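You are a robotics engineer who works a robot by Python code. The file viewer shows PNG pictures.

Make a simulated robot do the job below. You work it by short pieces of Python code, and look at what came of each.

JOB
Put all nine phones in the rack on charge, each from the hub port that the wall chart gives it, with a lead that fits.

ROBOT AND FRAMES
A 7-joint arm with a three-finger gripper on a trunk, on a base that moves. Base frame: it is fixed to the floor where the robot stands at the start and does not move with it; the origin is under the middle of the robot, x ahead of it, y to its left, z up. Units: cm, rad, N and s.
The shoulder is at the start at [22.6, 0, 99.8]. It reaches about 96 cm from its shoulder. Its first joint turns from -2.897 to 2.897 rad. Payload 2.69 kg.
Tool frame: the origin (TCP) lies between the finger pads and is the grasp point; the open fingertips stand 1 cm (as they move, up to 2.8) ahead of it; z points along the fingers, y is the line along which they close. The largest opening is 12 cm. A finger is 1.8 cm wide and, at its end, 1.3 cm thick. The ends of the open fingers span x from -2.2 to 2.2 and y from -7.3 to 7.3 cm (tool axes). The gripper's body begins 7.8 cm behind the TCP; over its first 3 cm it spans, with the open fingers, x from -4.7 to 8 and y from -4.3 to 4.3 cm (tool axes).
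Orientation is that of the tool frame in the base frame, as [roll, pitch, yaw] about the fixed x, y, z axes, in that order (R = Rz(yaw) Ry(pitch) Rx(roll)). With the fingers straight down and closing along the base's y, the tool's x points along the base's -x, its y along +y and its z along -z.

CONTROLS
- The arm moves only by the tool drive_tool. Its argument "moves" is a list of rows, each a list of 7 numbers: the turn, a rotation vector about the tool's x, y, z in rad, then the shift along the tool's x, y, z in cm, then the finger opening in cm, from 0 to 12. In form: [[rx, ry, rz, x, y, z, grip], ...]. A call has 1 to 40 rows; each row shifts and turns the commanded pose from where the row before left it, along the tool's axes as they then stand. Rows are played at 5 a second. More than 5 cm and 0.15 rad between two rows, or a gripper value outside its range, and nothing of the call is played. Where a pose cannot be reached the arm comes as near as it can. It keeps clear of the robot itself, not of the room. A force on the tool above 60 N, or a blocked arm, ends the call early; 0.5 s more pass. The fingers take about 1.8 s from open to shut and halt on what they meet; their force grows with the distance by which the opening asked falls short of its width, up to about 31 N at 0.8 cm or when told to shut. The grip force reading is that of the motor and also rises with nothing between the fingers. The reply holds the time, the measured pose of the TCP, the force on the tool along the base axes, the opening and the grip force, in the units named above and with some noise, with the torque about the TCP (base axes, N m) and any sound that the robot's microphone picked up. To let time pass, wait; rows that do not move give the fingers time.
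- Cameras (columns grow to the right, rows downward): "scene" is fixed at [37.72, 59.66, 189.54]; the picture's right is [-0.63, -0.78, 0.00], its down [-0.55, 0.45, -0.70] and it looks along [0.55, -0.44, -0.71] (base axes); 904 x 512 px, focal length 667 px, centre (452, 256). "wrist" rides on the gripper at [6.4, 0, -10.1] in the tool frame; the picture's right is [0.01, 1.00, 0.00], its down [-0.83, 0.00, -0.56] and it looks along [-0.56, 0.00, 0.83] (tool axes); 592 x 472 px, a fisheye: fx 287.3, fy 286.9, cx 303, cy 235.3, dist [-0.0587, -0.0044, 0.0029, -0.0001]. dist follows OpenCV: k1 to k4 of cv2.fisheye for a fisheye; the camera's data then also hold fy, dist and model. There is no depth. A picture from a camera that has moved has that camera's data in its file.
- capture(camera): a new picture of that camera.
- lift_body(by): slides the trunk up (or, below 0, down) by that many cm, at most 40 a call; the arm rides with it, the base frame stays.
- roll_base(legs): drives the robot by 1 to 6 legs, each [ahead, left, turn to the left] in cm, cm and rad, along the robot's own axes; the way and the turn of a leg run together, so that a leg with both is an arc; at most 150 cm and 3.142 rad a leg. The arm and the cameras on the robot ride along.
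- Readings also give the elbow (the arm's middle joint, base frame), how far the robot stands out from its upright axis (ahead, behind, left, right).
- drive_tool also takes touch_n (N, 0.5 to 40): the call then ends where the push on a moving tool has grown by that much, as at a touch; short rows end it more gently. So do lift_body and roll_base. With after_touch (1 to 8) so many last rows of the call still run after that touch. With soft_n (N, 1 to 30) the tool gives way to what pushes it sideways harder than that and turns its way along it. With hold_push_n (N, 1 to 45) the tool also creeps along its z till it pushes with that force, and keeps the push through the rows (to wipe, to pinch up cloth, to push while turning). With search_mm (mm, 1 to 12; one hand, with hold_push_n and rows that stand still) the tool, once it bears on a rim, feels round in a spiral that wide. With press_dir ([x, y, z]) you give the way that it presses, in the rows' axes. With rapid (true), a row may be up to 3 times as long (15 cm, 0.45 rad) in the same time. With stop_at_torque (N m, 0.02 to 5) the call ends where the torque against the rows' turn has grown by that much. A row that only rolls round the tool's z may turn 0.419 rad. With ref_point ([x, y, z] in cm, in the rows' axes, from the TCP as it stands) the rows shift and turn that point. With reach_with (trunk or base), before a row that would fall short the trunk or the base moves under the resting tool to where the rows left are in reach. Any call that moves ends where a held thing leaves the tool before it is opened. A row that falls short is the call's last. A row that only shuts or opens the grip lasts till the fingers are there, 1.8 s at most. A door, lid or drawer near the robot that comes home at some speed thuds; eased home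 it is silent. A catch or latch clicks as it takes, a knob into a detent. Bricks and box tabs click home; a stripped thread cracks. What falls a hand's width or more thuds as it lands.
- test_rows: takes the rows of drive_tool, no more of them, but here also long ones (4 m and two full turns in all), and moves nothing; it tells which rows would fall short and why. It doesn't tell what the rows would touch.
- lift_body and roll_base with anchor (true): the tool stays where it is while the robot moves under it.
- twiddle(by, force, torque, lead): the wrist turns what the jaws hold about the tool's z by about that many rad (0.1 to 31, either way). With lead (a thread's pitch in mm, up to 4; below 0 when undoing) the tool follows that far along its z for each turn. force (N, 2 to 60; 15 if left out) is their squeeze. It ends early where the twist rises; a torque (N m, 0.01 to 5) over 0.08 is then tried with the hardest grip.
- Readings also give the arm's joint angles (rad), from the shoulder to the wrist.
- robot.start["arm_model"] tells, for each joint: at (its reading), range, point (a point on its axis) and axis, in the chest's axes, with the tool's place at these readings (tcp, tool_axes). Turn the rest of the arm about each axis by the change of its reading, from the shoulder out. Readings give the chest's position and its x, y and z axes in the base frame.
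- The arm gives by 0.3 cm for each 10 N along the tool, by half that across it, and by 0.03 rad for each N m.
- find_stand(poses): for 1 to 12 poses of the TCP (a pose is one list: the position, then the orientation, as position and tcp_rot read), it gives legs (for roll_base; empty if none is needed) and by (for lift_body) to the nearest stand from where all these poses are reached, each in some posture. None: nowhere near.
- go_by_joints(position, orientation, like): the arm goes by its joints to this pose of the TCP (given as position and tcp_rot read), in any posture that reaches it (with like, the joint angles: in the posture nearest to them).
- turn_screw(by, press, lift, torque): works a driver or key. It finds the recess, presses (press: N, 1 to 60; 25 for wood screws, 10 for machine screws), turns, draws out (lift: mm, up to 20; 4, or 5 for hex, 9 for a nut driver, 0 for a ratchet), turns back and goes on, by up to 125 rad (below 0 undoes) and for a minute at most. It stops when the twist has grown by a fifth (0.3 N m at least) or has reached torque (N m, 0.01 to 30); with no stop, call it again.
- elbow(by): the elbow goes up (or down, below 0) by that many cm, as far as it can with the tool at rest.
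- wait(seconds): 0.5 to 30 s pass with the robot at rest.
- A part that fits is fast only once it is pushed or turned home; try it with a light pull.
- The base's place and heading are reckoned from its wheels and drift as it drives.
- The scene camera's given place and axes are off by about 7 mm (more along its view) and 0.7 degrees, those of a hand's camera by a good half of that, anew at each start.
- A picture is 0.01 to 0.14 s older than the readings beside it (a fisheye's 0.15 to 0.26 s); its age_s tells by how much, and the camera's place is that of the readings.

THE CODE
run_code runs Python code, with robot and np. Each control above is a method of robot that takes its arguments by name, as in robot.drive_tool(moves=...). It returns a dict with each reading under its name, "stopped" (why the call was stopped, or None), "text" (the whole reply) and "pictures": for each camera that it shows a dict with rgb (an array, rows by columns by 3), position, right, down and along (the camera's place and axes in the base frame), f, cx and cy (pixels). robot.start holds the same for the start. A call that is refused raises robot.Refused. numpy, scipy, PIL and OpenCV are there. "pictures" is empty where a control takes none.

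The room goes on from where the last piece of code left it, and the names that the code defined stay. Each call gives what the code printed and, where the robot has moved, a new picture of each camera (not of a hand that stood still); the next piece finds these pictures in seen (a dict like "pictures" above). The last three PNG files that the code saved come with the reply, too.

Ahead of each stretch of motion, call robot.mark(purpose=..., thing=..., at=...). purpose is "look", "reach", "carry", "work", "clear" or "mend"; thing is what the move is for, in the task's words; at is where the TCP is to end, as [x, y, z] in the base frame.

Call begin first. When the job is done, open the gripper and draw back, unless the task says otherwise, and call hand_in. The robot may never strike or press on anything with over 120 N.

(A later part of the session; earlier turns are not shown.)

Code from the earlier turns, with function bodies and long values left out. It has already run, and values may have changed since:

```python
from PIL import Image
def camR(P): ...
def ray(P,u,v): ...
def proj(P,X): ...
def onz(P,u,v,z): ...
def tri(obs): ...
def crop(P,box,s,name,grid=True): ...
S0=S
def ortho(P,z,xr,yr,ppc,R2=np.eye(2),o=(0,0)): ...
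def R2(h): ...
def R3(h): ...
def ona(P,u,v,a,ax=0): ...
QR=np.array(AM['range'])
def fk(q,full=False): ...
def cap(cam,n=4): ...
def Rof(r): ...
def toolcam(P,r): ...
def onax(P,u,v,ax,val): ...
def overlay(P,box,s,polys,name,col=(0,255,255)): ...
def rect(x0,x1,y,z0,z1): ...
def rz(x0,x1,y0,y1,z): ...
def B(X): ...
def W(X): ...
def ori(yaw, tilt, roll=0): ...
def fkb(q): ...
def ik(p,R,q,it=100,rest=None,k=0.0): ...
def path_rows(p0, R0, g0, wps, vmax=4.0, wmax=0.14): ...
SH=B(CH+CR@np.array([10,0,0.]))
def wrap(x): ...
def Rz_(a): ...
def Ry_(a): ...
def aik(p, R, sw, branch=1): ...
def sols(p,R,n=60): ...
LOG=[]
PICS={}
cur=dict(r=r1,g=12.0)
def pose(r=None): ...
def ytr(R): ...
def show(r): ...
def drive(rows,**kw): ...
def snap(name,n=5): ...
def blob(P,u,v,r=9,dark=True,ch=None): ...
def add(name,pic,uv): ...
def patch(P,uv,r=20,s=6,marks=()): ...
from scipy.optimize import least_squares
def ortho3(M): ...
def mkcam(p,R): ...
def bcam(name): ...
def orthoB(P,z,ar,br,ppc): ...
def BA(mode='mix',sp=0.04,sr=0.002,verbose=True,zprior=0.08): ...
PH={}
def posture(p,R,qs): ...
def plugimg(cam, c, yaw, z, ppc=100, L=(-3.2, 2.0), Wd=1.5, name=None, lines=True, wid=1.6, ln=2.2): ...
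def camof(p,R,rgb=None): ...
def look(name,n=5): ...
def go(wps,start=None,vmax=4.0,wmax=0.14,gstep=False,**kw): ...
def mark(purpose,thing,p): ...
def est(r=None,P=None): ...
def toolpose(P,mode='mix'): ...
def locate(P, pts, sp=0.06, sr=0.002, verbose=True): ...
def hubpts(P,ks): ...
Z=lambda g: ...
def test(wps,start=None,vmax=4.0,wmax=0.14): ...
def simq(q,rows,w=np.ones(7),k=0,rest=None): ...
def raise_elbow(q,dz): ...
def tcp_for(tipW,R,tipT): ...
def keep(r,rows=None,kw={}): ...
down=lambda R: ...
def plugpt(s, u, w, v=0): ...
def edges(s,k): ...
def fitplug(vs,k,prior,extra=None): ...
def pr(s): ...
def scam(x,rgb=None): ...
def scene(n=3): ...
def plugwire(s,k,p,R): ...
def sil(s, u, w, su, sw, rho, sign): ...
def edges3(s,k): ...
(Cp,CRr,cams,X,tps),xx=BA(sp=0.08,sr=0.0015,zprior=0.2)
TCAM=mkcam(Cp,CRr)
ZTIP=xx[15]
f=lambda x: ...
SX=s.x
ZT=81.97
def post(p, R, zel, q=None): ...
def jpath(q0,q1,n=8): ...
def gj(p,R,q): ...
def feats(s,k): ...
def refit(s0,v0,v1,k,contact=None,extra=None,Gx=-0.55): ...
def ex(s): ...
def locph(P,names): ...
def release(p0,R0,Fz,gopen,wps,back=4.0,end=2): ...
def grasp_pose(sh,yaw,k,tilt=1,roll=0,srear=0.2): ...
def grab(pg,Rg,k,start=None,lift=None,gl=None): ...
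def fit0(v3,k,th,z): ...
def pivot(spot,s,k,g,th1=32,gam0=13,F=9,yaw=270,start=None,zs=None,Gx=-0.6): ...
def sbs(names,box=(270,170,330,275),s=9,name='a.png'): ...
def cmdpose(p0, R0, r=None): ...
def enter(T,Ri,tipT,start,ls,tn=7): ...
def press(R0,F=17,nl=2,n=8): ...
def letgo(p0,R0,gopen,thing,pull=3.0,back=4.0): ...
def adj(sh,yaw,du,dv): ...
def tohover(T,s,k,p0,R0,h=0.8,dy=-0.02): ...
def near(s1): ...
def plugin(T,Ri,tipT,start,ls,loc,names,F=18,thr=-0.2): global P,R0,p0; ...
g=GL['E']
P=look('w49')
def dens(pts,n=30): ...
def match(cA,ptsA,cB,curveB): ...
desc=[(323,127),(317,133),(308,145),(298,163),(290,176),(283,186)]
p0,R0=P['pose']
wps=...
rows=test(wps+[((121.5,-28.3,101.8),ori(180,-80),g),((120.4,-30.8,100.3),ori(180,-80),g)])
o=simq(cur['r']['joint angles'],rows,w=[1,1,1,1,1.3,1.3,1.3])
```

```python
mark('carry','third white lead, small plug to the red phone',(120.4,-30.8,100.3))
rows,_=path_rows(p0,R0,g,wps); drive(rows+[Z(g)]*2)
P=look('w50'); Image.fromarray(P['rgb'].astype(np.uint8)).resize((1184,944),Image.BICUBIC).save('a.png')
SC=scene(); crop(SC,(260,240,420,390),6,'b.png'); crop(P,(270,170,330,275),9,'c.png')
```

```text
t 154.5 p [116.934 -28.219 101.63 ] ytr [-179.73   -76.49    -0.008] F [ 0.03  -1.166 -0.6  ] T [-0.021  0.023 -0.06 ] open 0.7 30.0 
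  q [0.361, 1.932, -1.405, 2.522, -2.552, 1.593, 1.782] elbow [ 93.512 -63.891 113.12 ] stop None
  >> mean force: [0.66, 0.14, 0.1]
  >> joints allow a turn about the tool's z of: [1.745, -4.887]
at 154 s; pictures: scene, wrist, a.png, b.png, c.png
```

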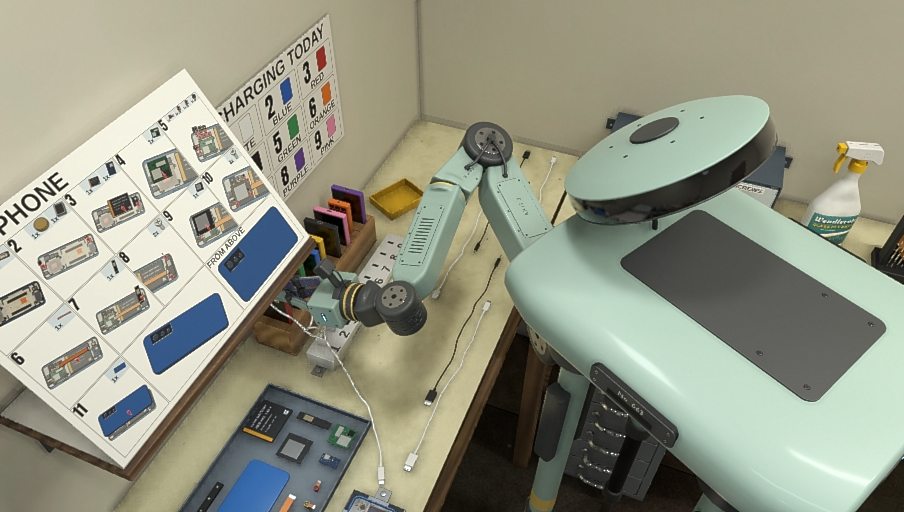

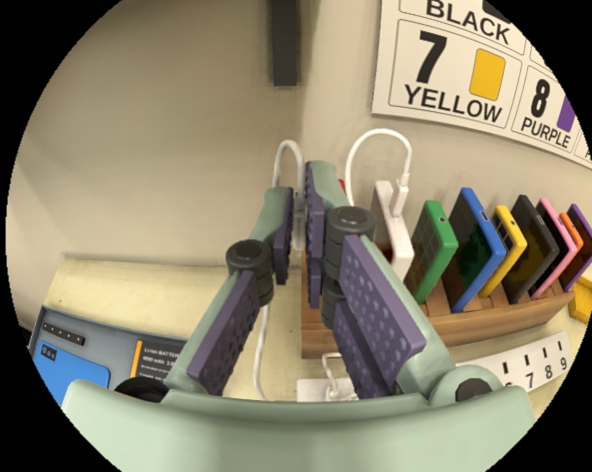

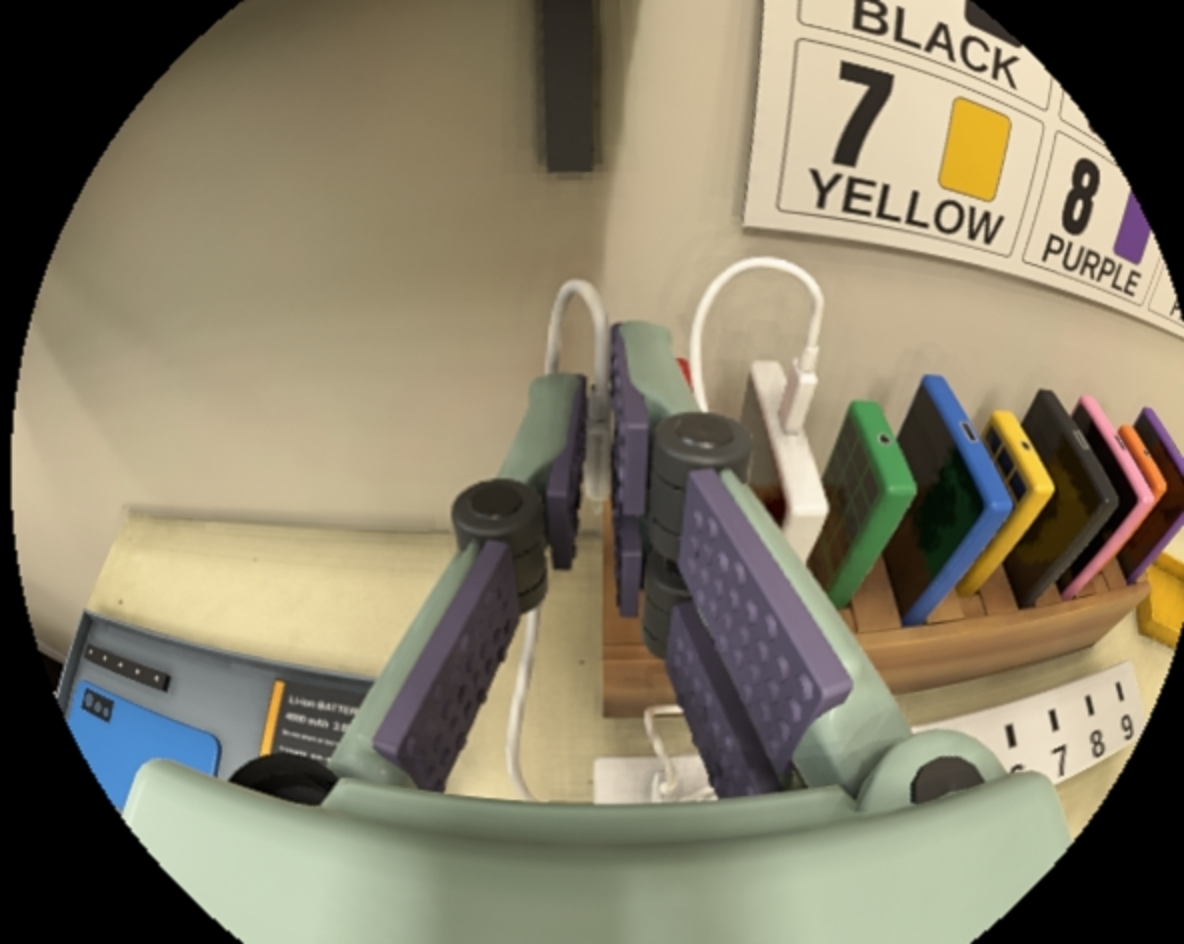

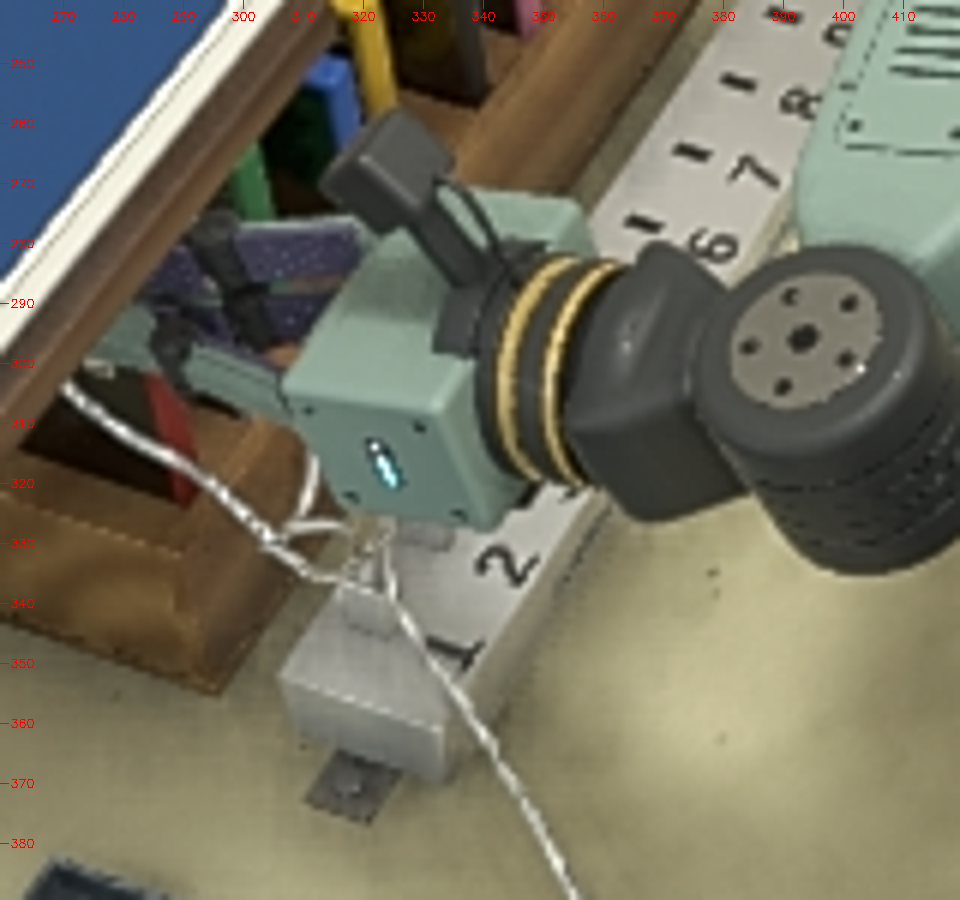

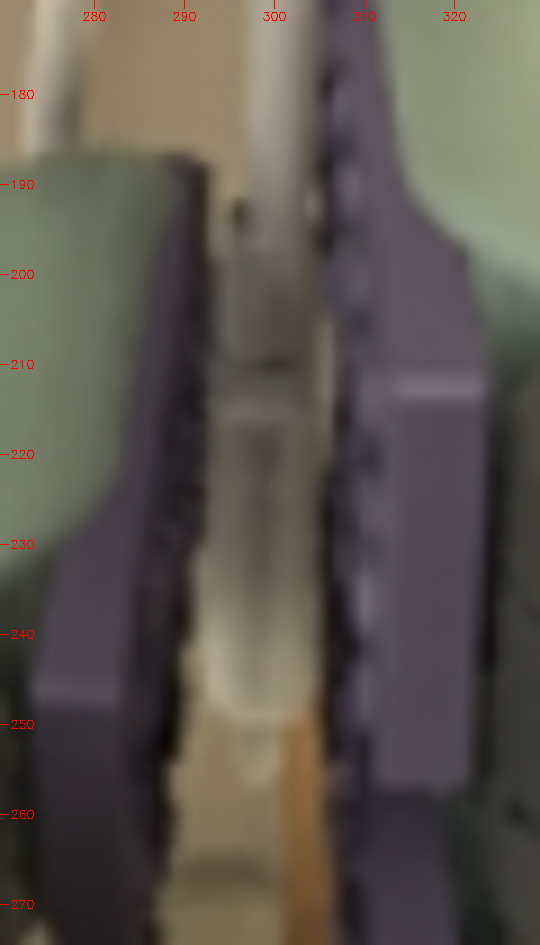

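```python
P=look('w51'); crop(P,(0,0,592,472),2,'a.png'); S=scene(); crop(S,(0,0,904,512),2,'b.png'); print(P['pose'][0],ytr(P['pose'][1]))
crop(P,(200,120,400,290),6,'c.png')
print(Cp,CRr,ZTIP)
```

```text
[116.949 -28.239 101.671] [-179.77   -76.48    -0.006]
[ 6.347  0.134 -9.686] [[ 0.007 -0.831 -0.557]
 [ 1.     0.006  0.004]
 [-0.    -0.557  0.831]] 2.622017504827016
at 154 s; pictures: a.png, b.png, c.png
```

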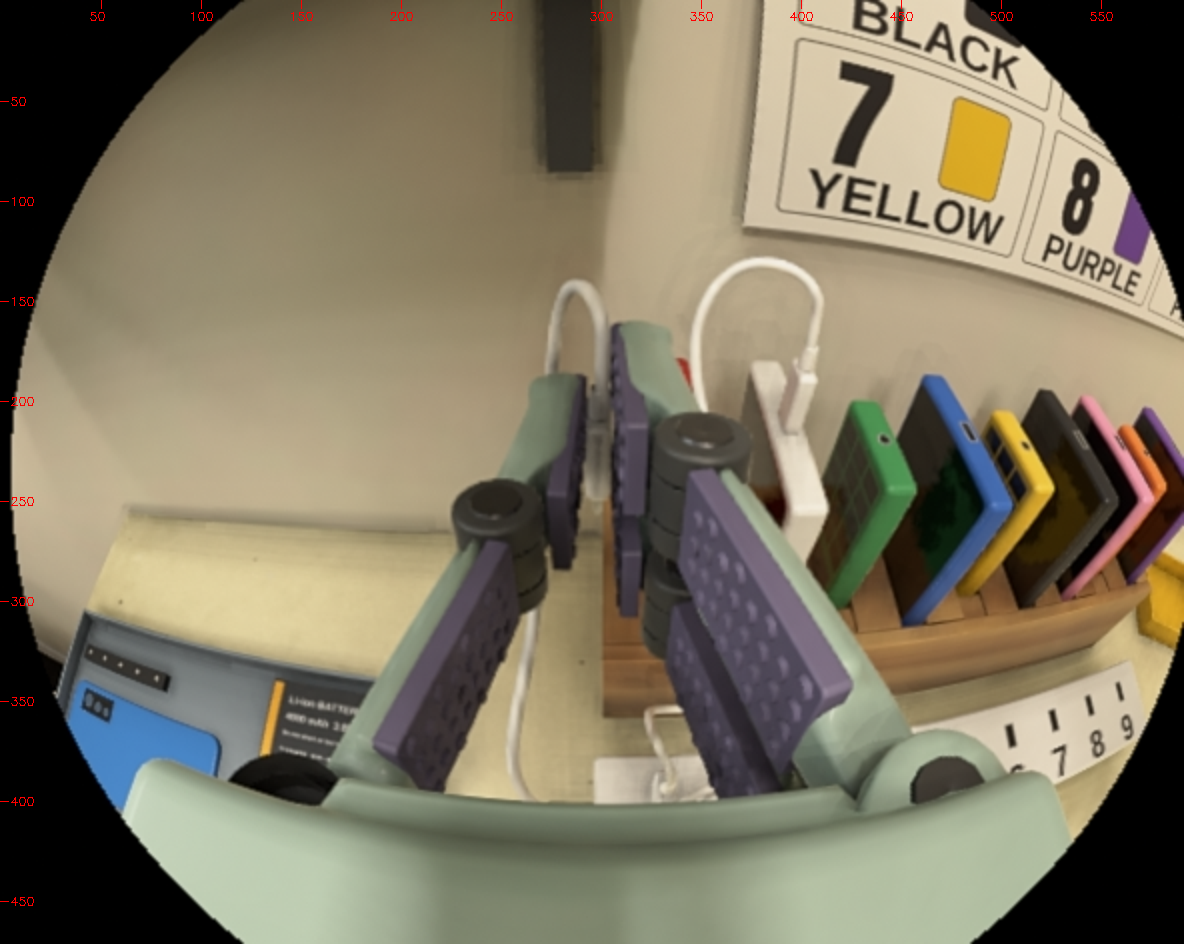

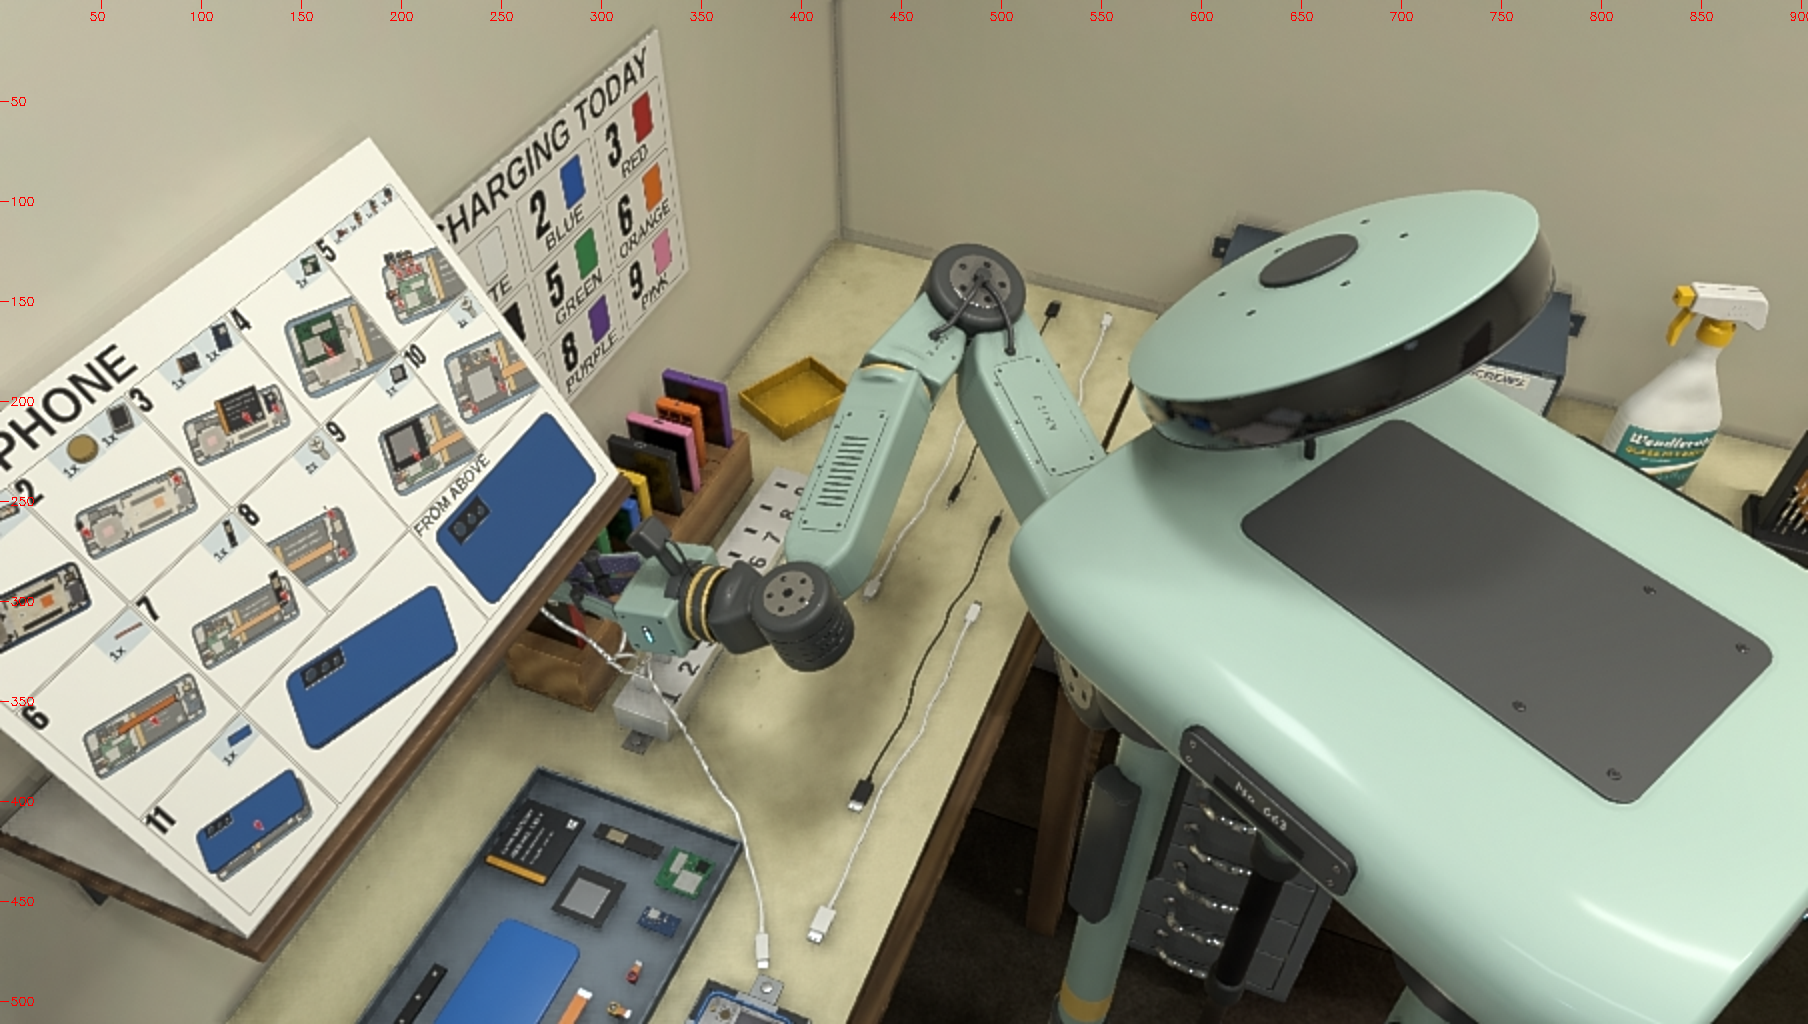

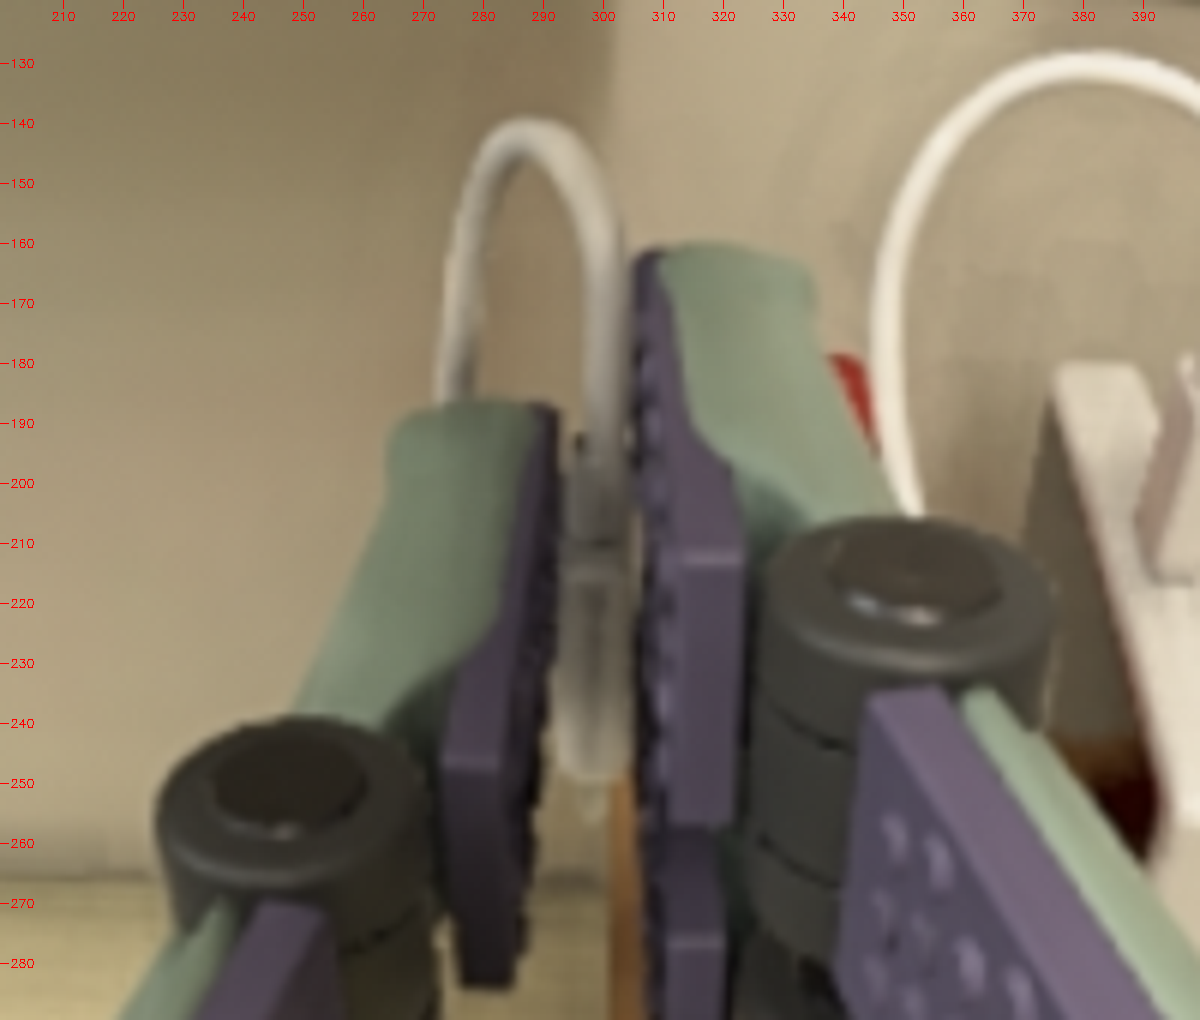

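```python
k='E'
v=np.array([195.,np.nan,214.5,249.9,256.3])
for th in (6,9,12,15):
  for z in (2.2,2.45,2.7):
    o=least_squares(lambda x:np.nan_to_num(feats([x[0],z,th],k)-v)*[0.3,0,1,1,1],[-2.3]); print(th,z,o.x,(feats([o.x[0],z,th],k)-v).round(1))
a=crop(P,(275,175,325,275),12,None).astype(float); a=np.clip((a-40)*1.8,0,255).astype(np.uint8); Image.fromarray(a).save('a.png')
print([ (l[1],l[2]['position'],l[2]['opening']) for l in LOG[-9:]])
```

```text
6 2.2 [-2.065] [-2.2  nan -0.2 -0.4  0.9]
6 2.45 [-2.233] [-1.2  nan  0.3 -0.7  0.5]
6 2.7 [-2.401] [-0.2  nan  0.8 -1.   0.1]
9 2.2 [-2.011] [-1.1  nan  0.8 -0.8 -0.1]
9 2.45 [-2.179] [-0.1  nan  1.3 -1.1 -0.5]
9 2.7 [-2.347] [ 0.8  nan  1.8 -1.4 -0.9]
12 2.2 [-1.956] [ 0.1  nan  1.9 -1.3 -1.1]
12 2.45 [-2.124] [ 1.1  nan  2.4 -1.6 -1.5]
12 2.7 [-2.292] [ 2.   nan  2.8 -1.8 -1.9]
15 2.2 [-1.899] [ 1.5  nan  3.1 -1.8 -2.2]
15 2.45 [-2.067] [ 2.5  nan  3.5 -2.1 -2.6]
15 2.7 [-2.235] [ 3.4  nan  3.9 -2.3 -3. ]
[({}, [118.28, 20.5, 90.12], 1.61), ({'touch_n': 7}, [118.66, 20.22, 89.09], 1.65), ({'hold_push_n': 18, 'press_dir': [-0.9386214043466192, -0.0028064683366470764, 0.3449376509426828]}, [118.6, 20.14, 88.46], 1.65), ({}, [118.42, 20.23, 88.49], 1.65), ({}, [120.41, 16.92, 90.53], 2.6), ({}, [109.88, 8.2, 88.33], 2.18), ({}, [109.95, 8.72, 87.0], 1.61), ({}, [110.03, 8.66, 84.98], 0.7), ({}, [115.67, 33.02, 101.63], 0.7)]
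at 154 s; pictures: a.png
```

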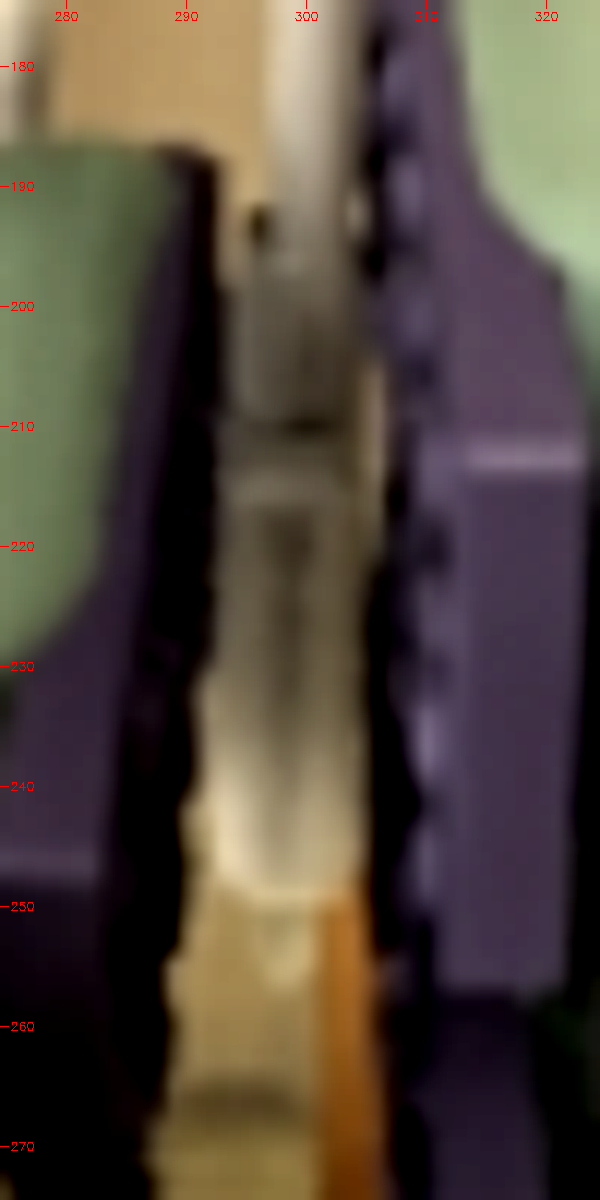

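```python
s=np.array([-2.43,2.78,8.]); k='E'; g=cur['g']
# lateral place of the tip from its picture column
yy=least_squares(lambda y:proj(TCAM,plugpt(s,0.63,0,y[0]))[0]-298.4,[0]).x[0]; print('y',yy)
tipT=plugpt(s,0.65,0)+[0,yy,0]; Ri=ori(180,-82); T=PH['red']
p0,R0=P['pose']
wps=[(tcp_for(T+[0.2,1.8,0.9],Ri,tipT),Ri,g,1.2),(tcp_for(T+[0.3,0.5,0.7],Ri,tipT),Ri,g,0.7),(tcp_for(T+[0,0,0.7],Ri,tipT),Ri,g,0.4)]
rows=test(wps,start=(p0,R0)); print(wps[-1][0])
```

```text
y -0.04613988009203383
7 rows; own ik [ 0.436  1.915 -1.487  2.484 -2.737  1.493  1.783] [ 91.738 -65.97  112.201] | every row is in reach
[120.167 -30.847 101.983]
at 154 s; pictures: scene, wrist
```

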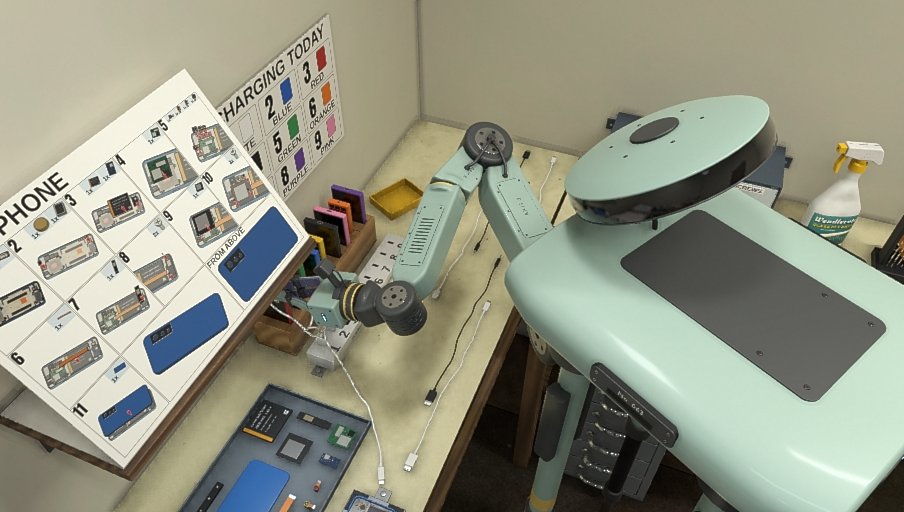

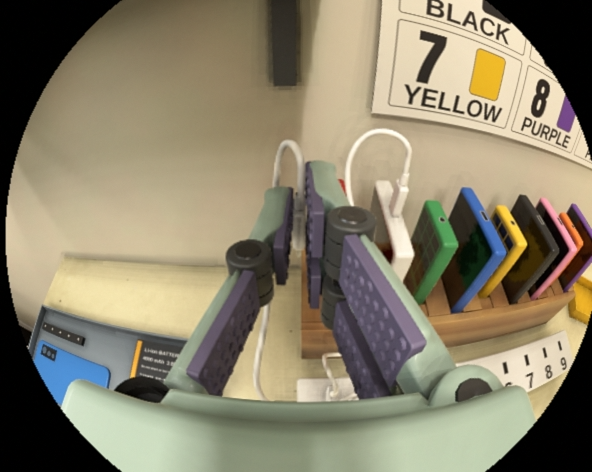

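```python
mark('carry','port 3 lead to the red phone',tcp_for(T-[0,0,0.63],Ri,tipT))
drive(rows+[Z(g)]*2)
P=look('w52'); p0,R0=P['pose']; print(p0+R0@tipT-T)
overlay(P['cam'],(240,170,480,310),5,[[PH[n]] for n in PH]+plugwire(s,k,p0,R0),'a.png'); crop(P,(270,200,330,300),10,'b.png')
```

```text
t 156.3 p [120.268 -31.14  102.03 ] ytr [179.924 -82.162  -0.036] F [-0.015  0.583  0.   ] T [-0.014 -0.004 -0.03 ] open 0.7 30.6 
  q [0.442, 1.913, -1.489, 2.487, -2.744, 1.494, 1.784] elbow [ 91.707 -65.822 112.09 ] stop None
  >> mean force: [-0.41, 0.01, -0.49]
  >> joints allow a turn about the tool's z of: [1.571, -4.887]
[ 0.11  -0.228  0.759]
at 156 s; pictures: scene, wrist, a.png, b.png
```

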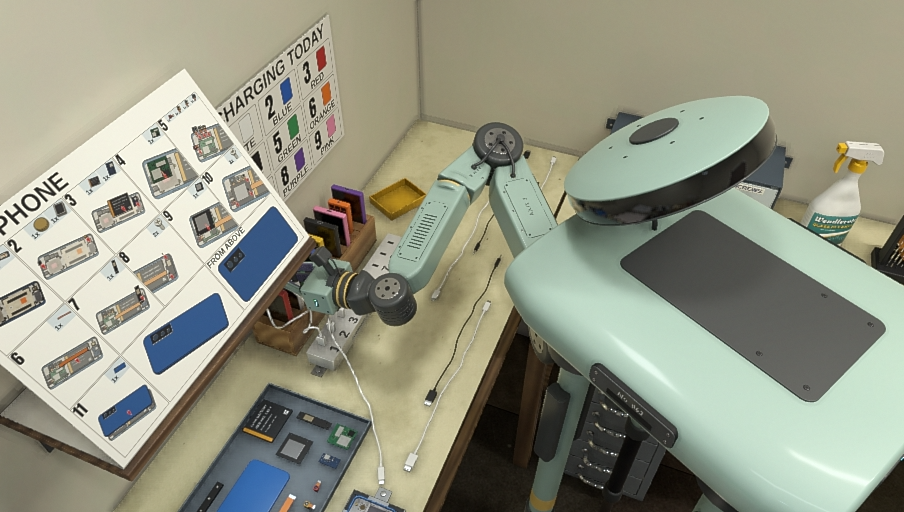

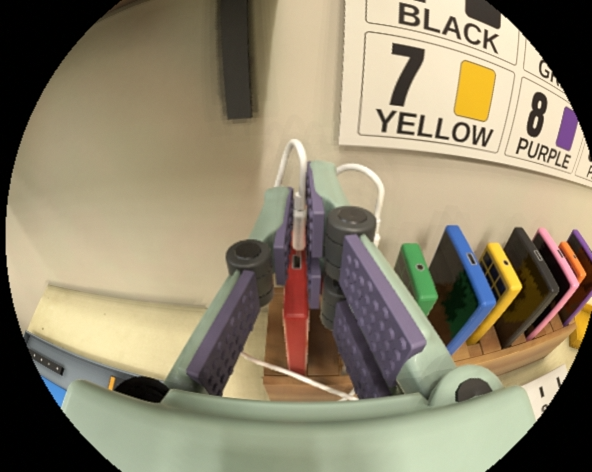

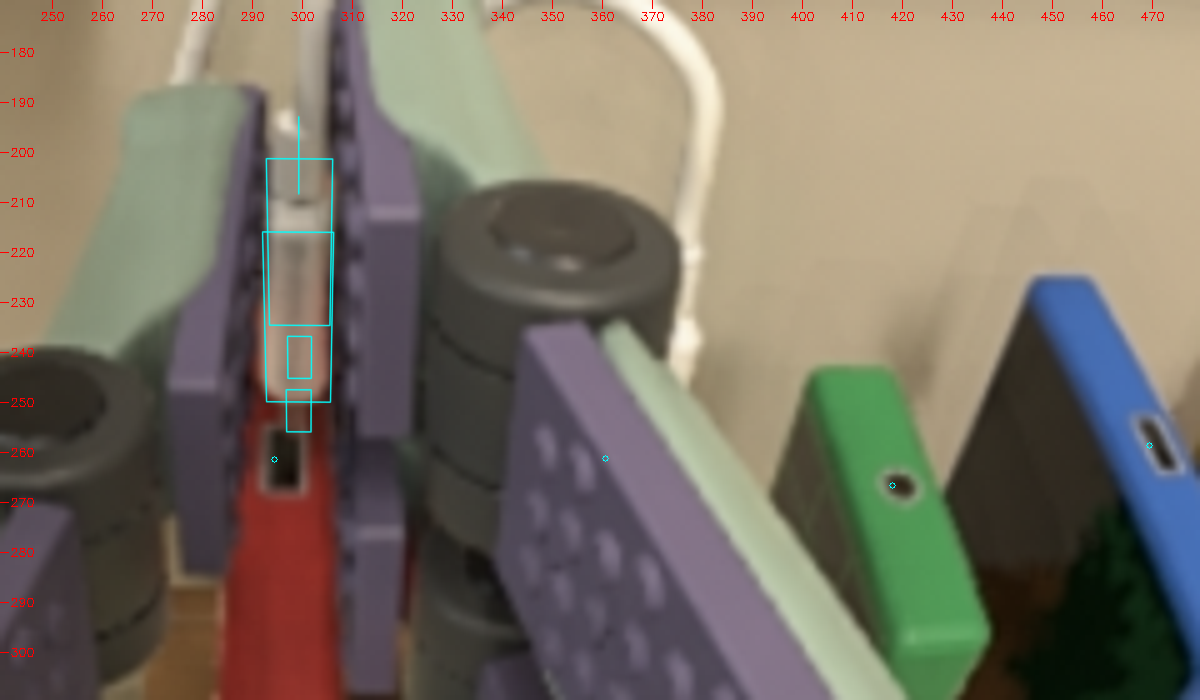

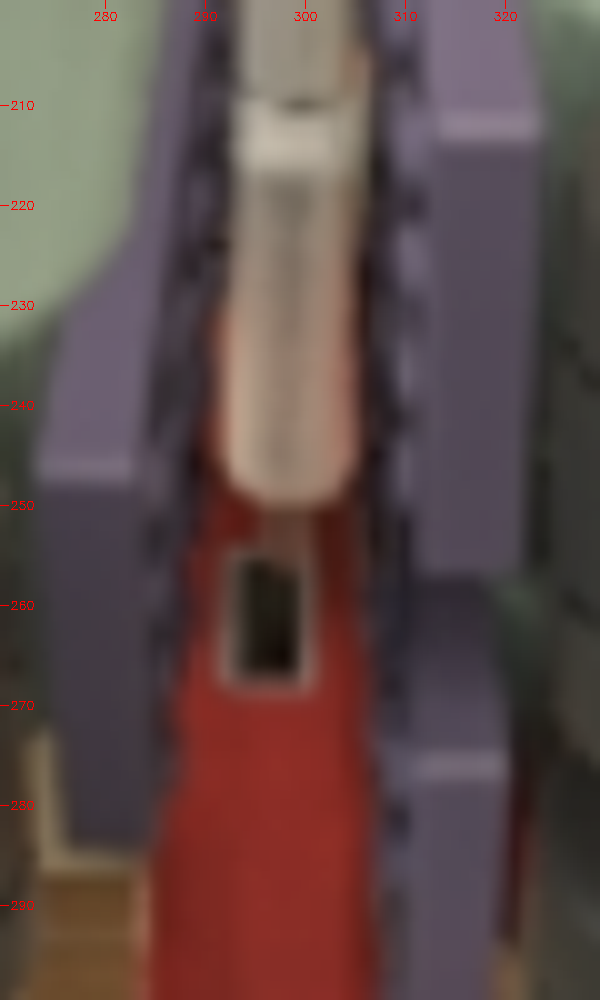

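```python
pts=[(PH['red'],np.array([296.3,261.2]),0.2)]+[(PH[n],blob(P,*(proj(P['cam'],PH[n])+[1.3,0]),6 if n in('green','yellow','orange') else 10),0.4) for n in ('green','blue')]
print([p[1] for p in pts])
p0,R0=locate(P,pts,sp=0.1); print(p0+R0@tipT-T)
mark('work','port 3 lead into the red phone',tcp_for(T-[0,0,0.63],Ri,tipT))
enter(T,Ri,tipT,(p0,R0),0.63)
P=look('w53'); p0,R0=locph(P,['green','blue','yellow']); print(p0+R0@tipT-T); sbs(['w52','w53'],(270,190,330,290))
```

```text
[array([296.3, 261.2]), array([419.702, 266.639]), array([471.253, 258.72 ])]
locate d [ 0.019  0.107 -0.038] [-0.035 -0.001  0.075] px [-0.02   0.085  0.148 -0.191 -0.213 -0.181] 
  pose [120.285 -30.965 101.997] [179.93  -82.178  -0.008]
[ 0.129 -0.121  0.721]
t 159.4 p [120.25  -30.969 101.08 ] ytr [179.866 -82.335   0.104] F [0.159 0.484 1.3  ] T [-0.003 -0.067 -0.02 ] open 0.7 30.3 
  q [0.426, 1.897, -1.522, 2.492, -2.78, 1.51, 1.792] elbow [ 92.189 -66.107 111.75 ] stop stopped in row 13: the force on the tool changed by as much as was asked; the commanded pose now lies on the row's line, as far along as the tool got
  >> joints allow a turn about the tool's z of: [1.396, -4.887]
  >> stopped in row 13: the force on the tool changed by as much as was asked; the commanded pose now lies on the row's line, as far along as the tool got
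locate d [-0.055 -0.008  0.001] [-0.006  0.008 -0.039] px [ 0.076 -0.004 -0.347 -0.079  0.321  0.122] 
  pose [120.2   -30.93  101.069] [179.84  -82.367   0.084]
[ 0.055 -0.095 -0.199]
at 159 s; pictures: scene, wrist, a.png
```

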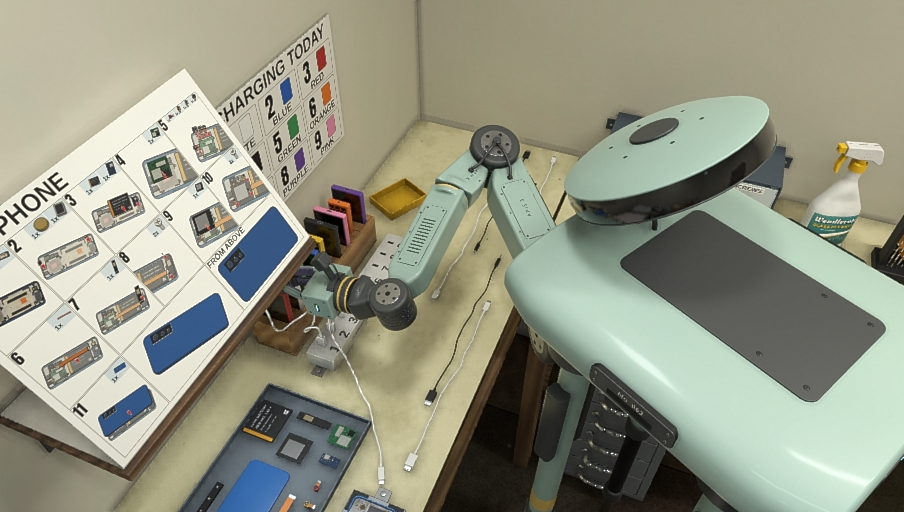

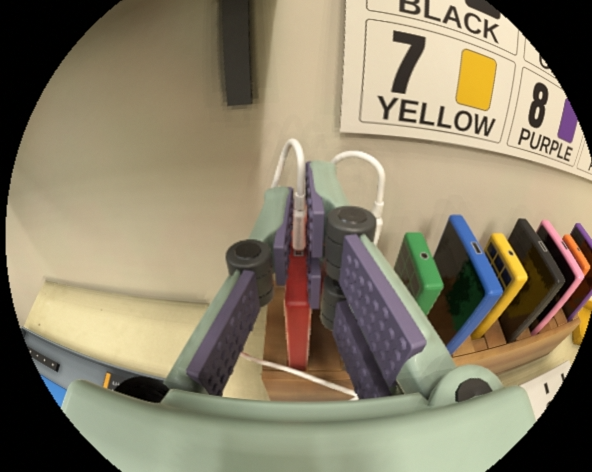

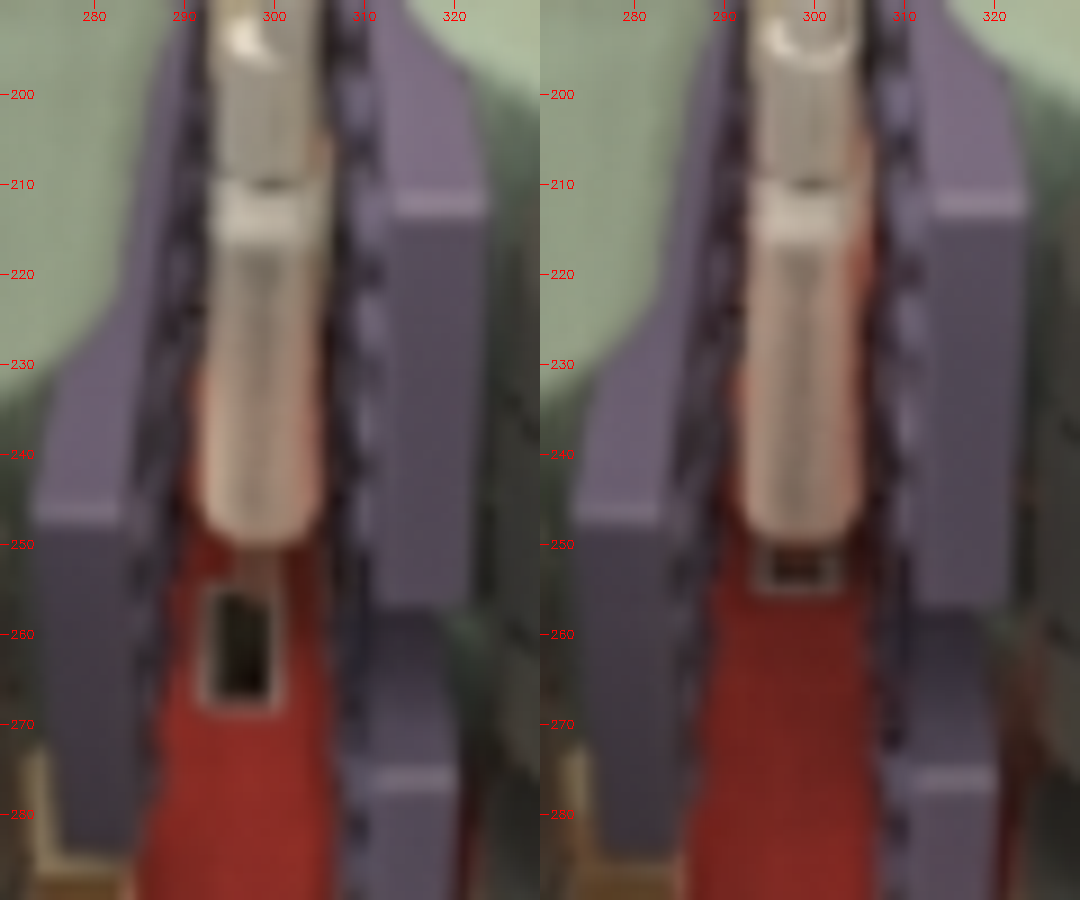

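```python
r=press(R0,17,nl=0,n=10)
P=look('w54'); p0,R0=locph(P,['green','blue','yellow']); print(p0+R0@tipT-T); sbs(['w53','w54'],(270,190,330,290))
```

```text
t 162.5 p [120.184 -30.862 100.65 ] ytr [179.978 -83.366  -0.103] F [-0.484  0.159 15.7  ] T [-0.012 -0.326  0.04 ] open 0.7 30.2 
  q [0.419, 1.883, -1.55, 2.496, -2.824, 1.52, 1.803] elbow [ 92.594 -65.554 110.94 ] stop None
  >> mean force: [-0.54, 0.18, 16.44]
  >> joints allow a turn about the tool's z of: [1.396, -5.061]
  >> heard: snap
locate d [-0.06  -0.041  0.034] [-0.012  0.006 -0.05 ] px [ 0.086 -0.041 -0.37  -0.063  0.377  0.136] 
  pose [120.145 -30.891 100.603] [179.918 -83.309  -0.063]
[ 0.056 -0.044 -0.624]
at 163 s; pictures: scene, wrist, a.png
```

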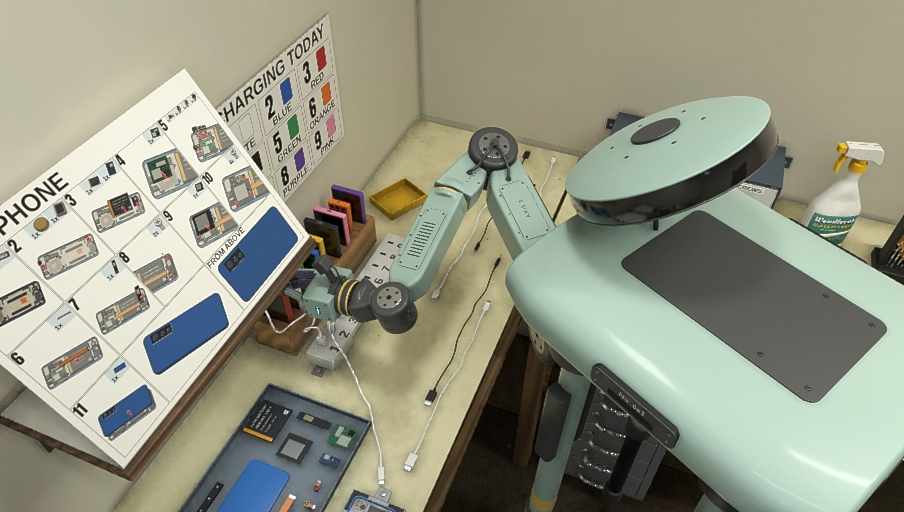

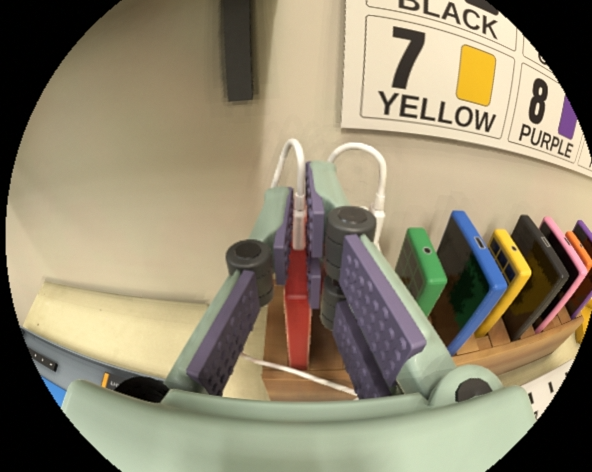

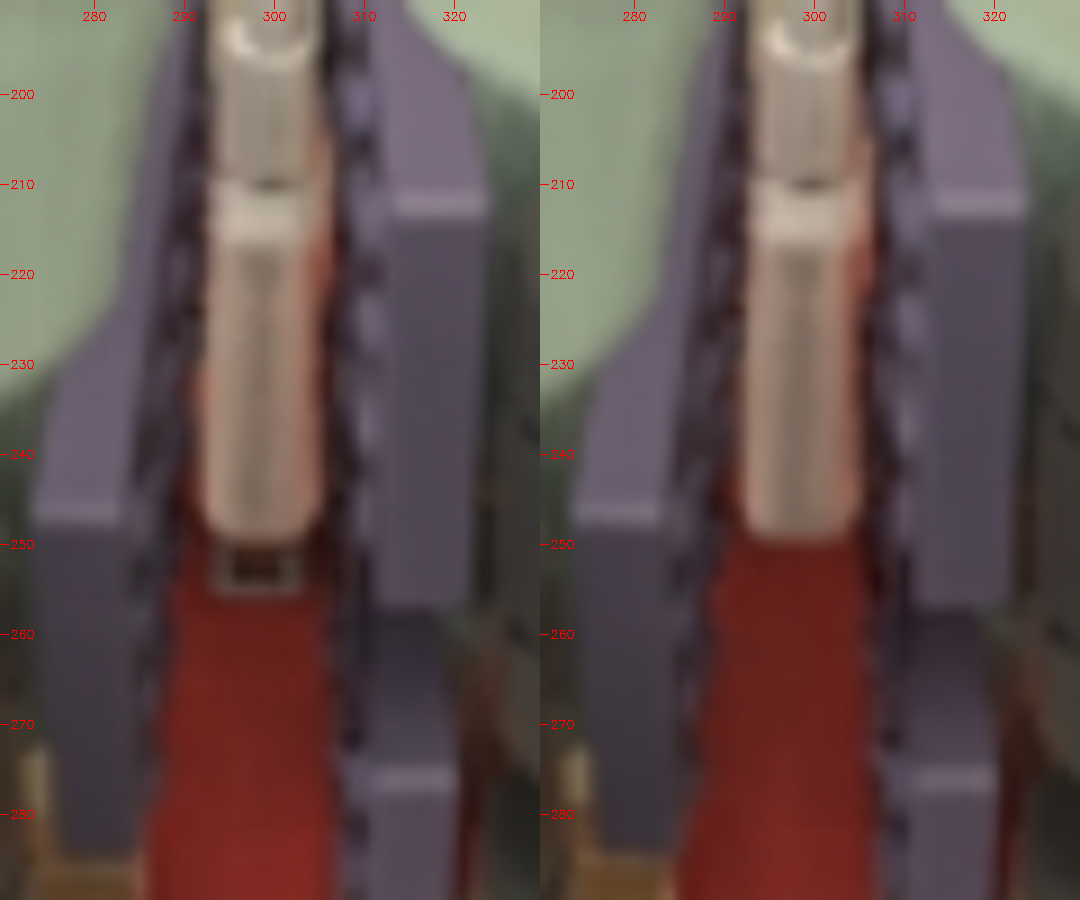

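```python
S0c=scam(SX,S0['rgb'])
Image.fromarray(ortho(S0c,ZT+0.4,(80,112),(-114,-46),16)).save('a.png')
QP=[0.86,1.7,-1.76,1.95,-0.1,1,-1.67]
pg,Rg=grasp_pose((98.5,-91.8),270,'A'); ph=pg+[0,0,3]
end=p0-9*R0[:,2]+[0,0,0.5]
qe=ik(end,R0,cur['r']['joint angles'])[0]; print(end,qe)
rows,_=path_rows(end,R0,2,[(np.array([103,-45,102.]),ori(210,-55),2.4),(np.array([99,-75,97.]),ori(255,-12),2.6),(ph,Rg,2.6)])
qs=simq(qe,rows); print(len(rows))
for q in qs[::3]+[qs[-1]]: print(q,fkb(q)[0],fkb(q)[2][3])
q1=post(ph,Rg,115,QP); print(q1,fkb(q1)[2][3]); jpath(qe,q1)
print(QR)
```

```text
[111.206 -30.88  102.152] [ 0.467  1.915 -1.381  2.566 -2.671  1.726  1.84 ]
19
[ 0.657  1.872 -1.264  2.633 -2.565  1.54   1.731] [114.918 -36.716 104.645] [ 85.618 -70.604 111.488]
[ 1.191  1.722 -1.006  2.646 -1.971  0.964  1.124] [109.735 -42.996 104.026] [ 67.506 -76.005 107.075]
[ 1.427  1.609 -0.973  2.431 -1.201  0.998  0.159] [105.203 -50.759 102.744] [ 59.01  -75.179 103.139]
[ 1.416  1.57  -1.015  2.116 -1.013  1.434 -0.461] [101.974 -61.487 100.133] [ 59.419 -75.41  101.608]
[ 1.36   1.632 -1.099  1.816 -1.077  1.782 -0.953] [ 98.745 -72.215  97.522] [ 61.578 -75.786 103.56 ]
[ 1.343  1.62  -1.206  1.66  -1.297  1.875 -1.359] [ 96.677 -81.18   92.582] [ 62.298 -76.008 102.785]
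[ 1.343  1.577 -1.316  1.54  -1.523  1.808 -1.708] [ 95.19  -89.263  86.475] [ 62.379 -76.134 100.889]
[ 1.343  1.577 -1.316  1.54  -1.523  1.808 -1.708] [ 95.19  -89.263  86.475] [ 62.379 -76.134 100.889]
[ 1.26   2.025 -1.775  1.492 -1.113  1.417 -1.929] [ 66.056 -73.311 114.936]
    [116.646 -34.623 104.851] [171. -85.  -4.] wrist [ 93. -31. 107.] elb [ 91. -67. 113.]
    [119.906 -43.25  100.675] [165. -73.  23.] wrist [ 99. -34. 108.] elb [ 88. -68. 113.]
    [120.61  -52.241  96.769] [175. -58.  44.] wrist [104. -40. 108.] elb [ 85. -70. 113.]
    [119.098 -60.775  93.349] [-156.  -17.   50.] wrist [108. -46. 108.] elb [ 82. -71. 113.]
    [115.961 -68.323  90.578] [-133.   19.   38.] wrist [110. -54. 109.] elb [ 79. -72. 114.]
    [111.874 -74.707  88.568] [-122.   24.   20.] wrist [110. -63. 109.] elb [ 76. -73. 114.]
    [107.418 -80.073  87.393] [-113.   19.    5.] wrist [108. -72. 110.] elb [ 73. -74. 114.]
    [102.944 -84.791  87.096] [-102.   10.   -2.] wrist [104. -81. 110.] elb [ 69. -74. 115.]
    [ 98.5   -89.304  87.708] [-90.   1.   0.] wrist [ 98. -89. 111.] elb [ 66. -73. 115.]
[[-2.862  2.862]
 [-1.152  2.164]
 [-2.566  2.566]
 [ 0.035  2.566]
 [-2.862  2.862]
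 [-2.007  2.007]
 [-3.002  3.002]]
at 163 s; pictures: a.png
```

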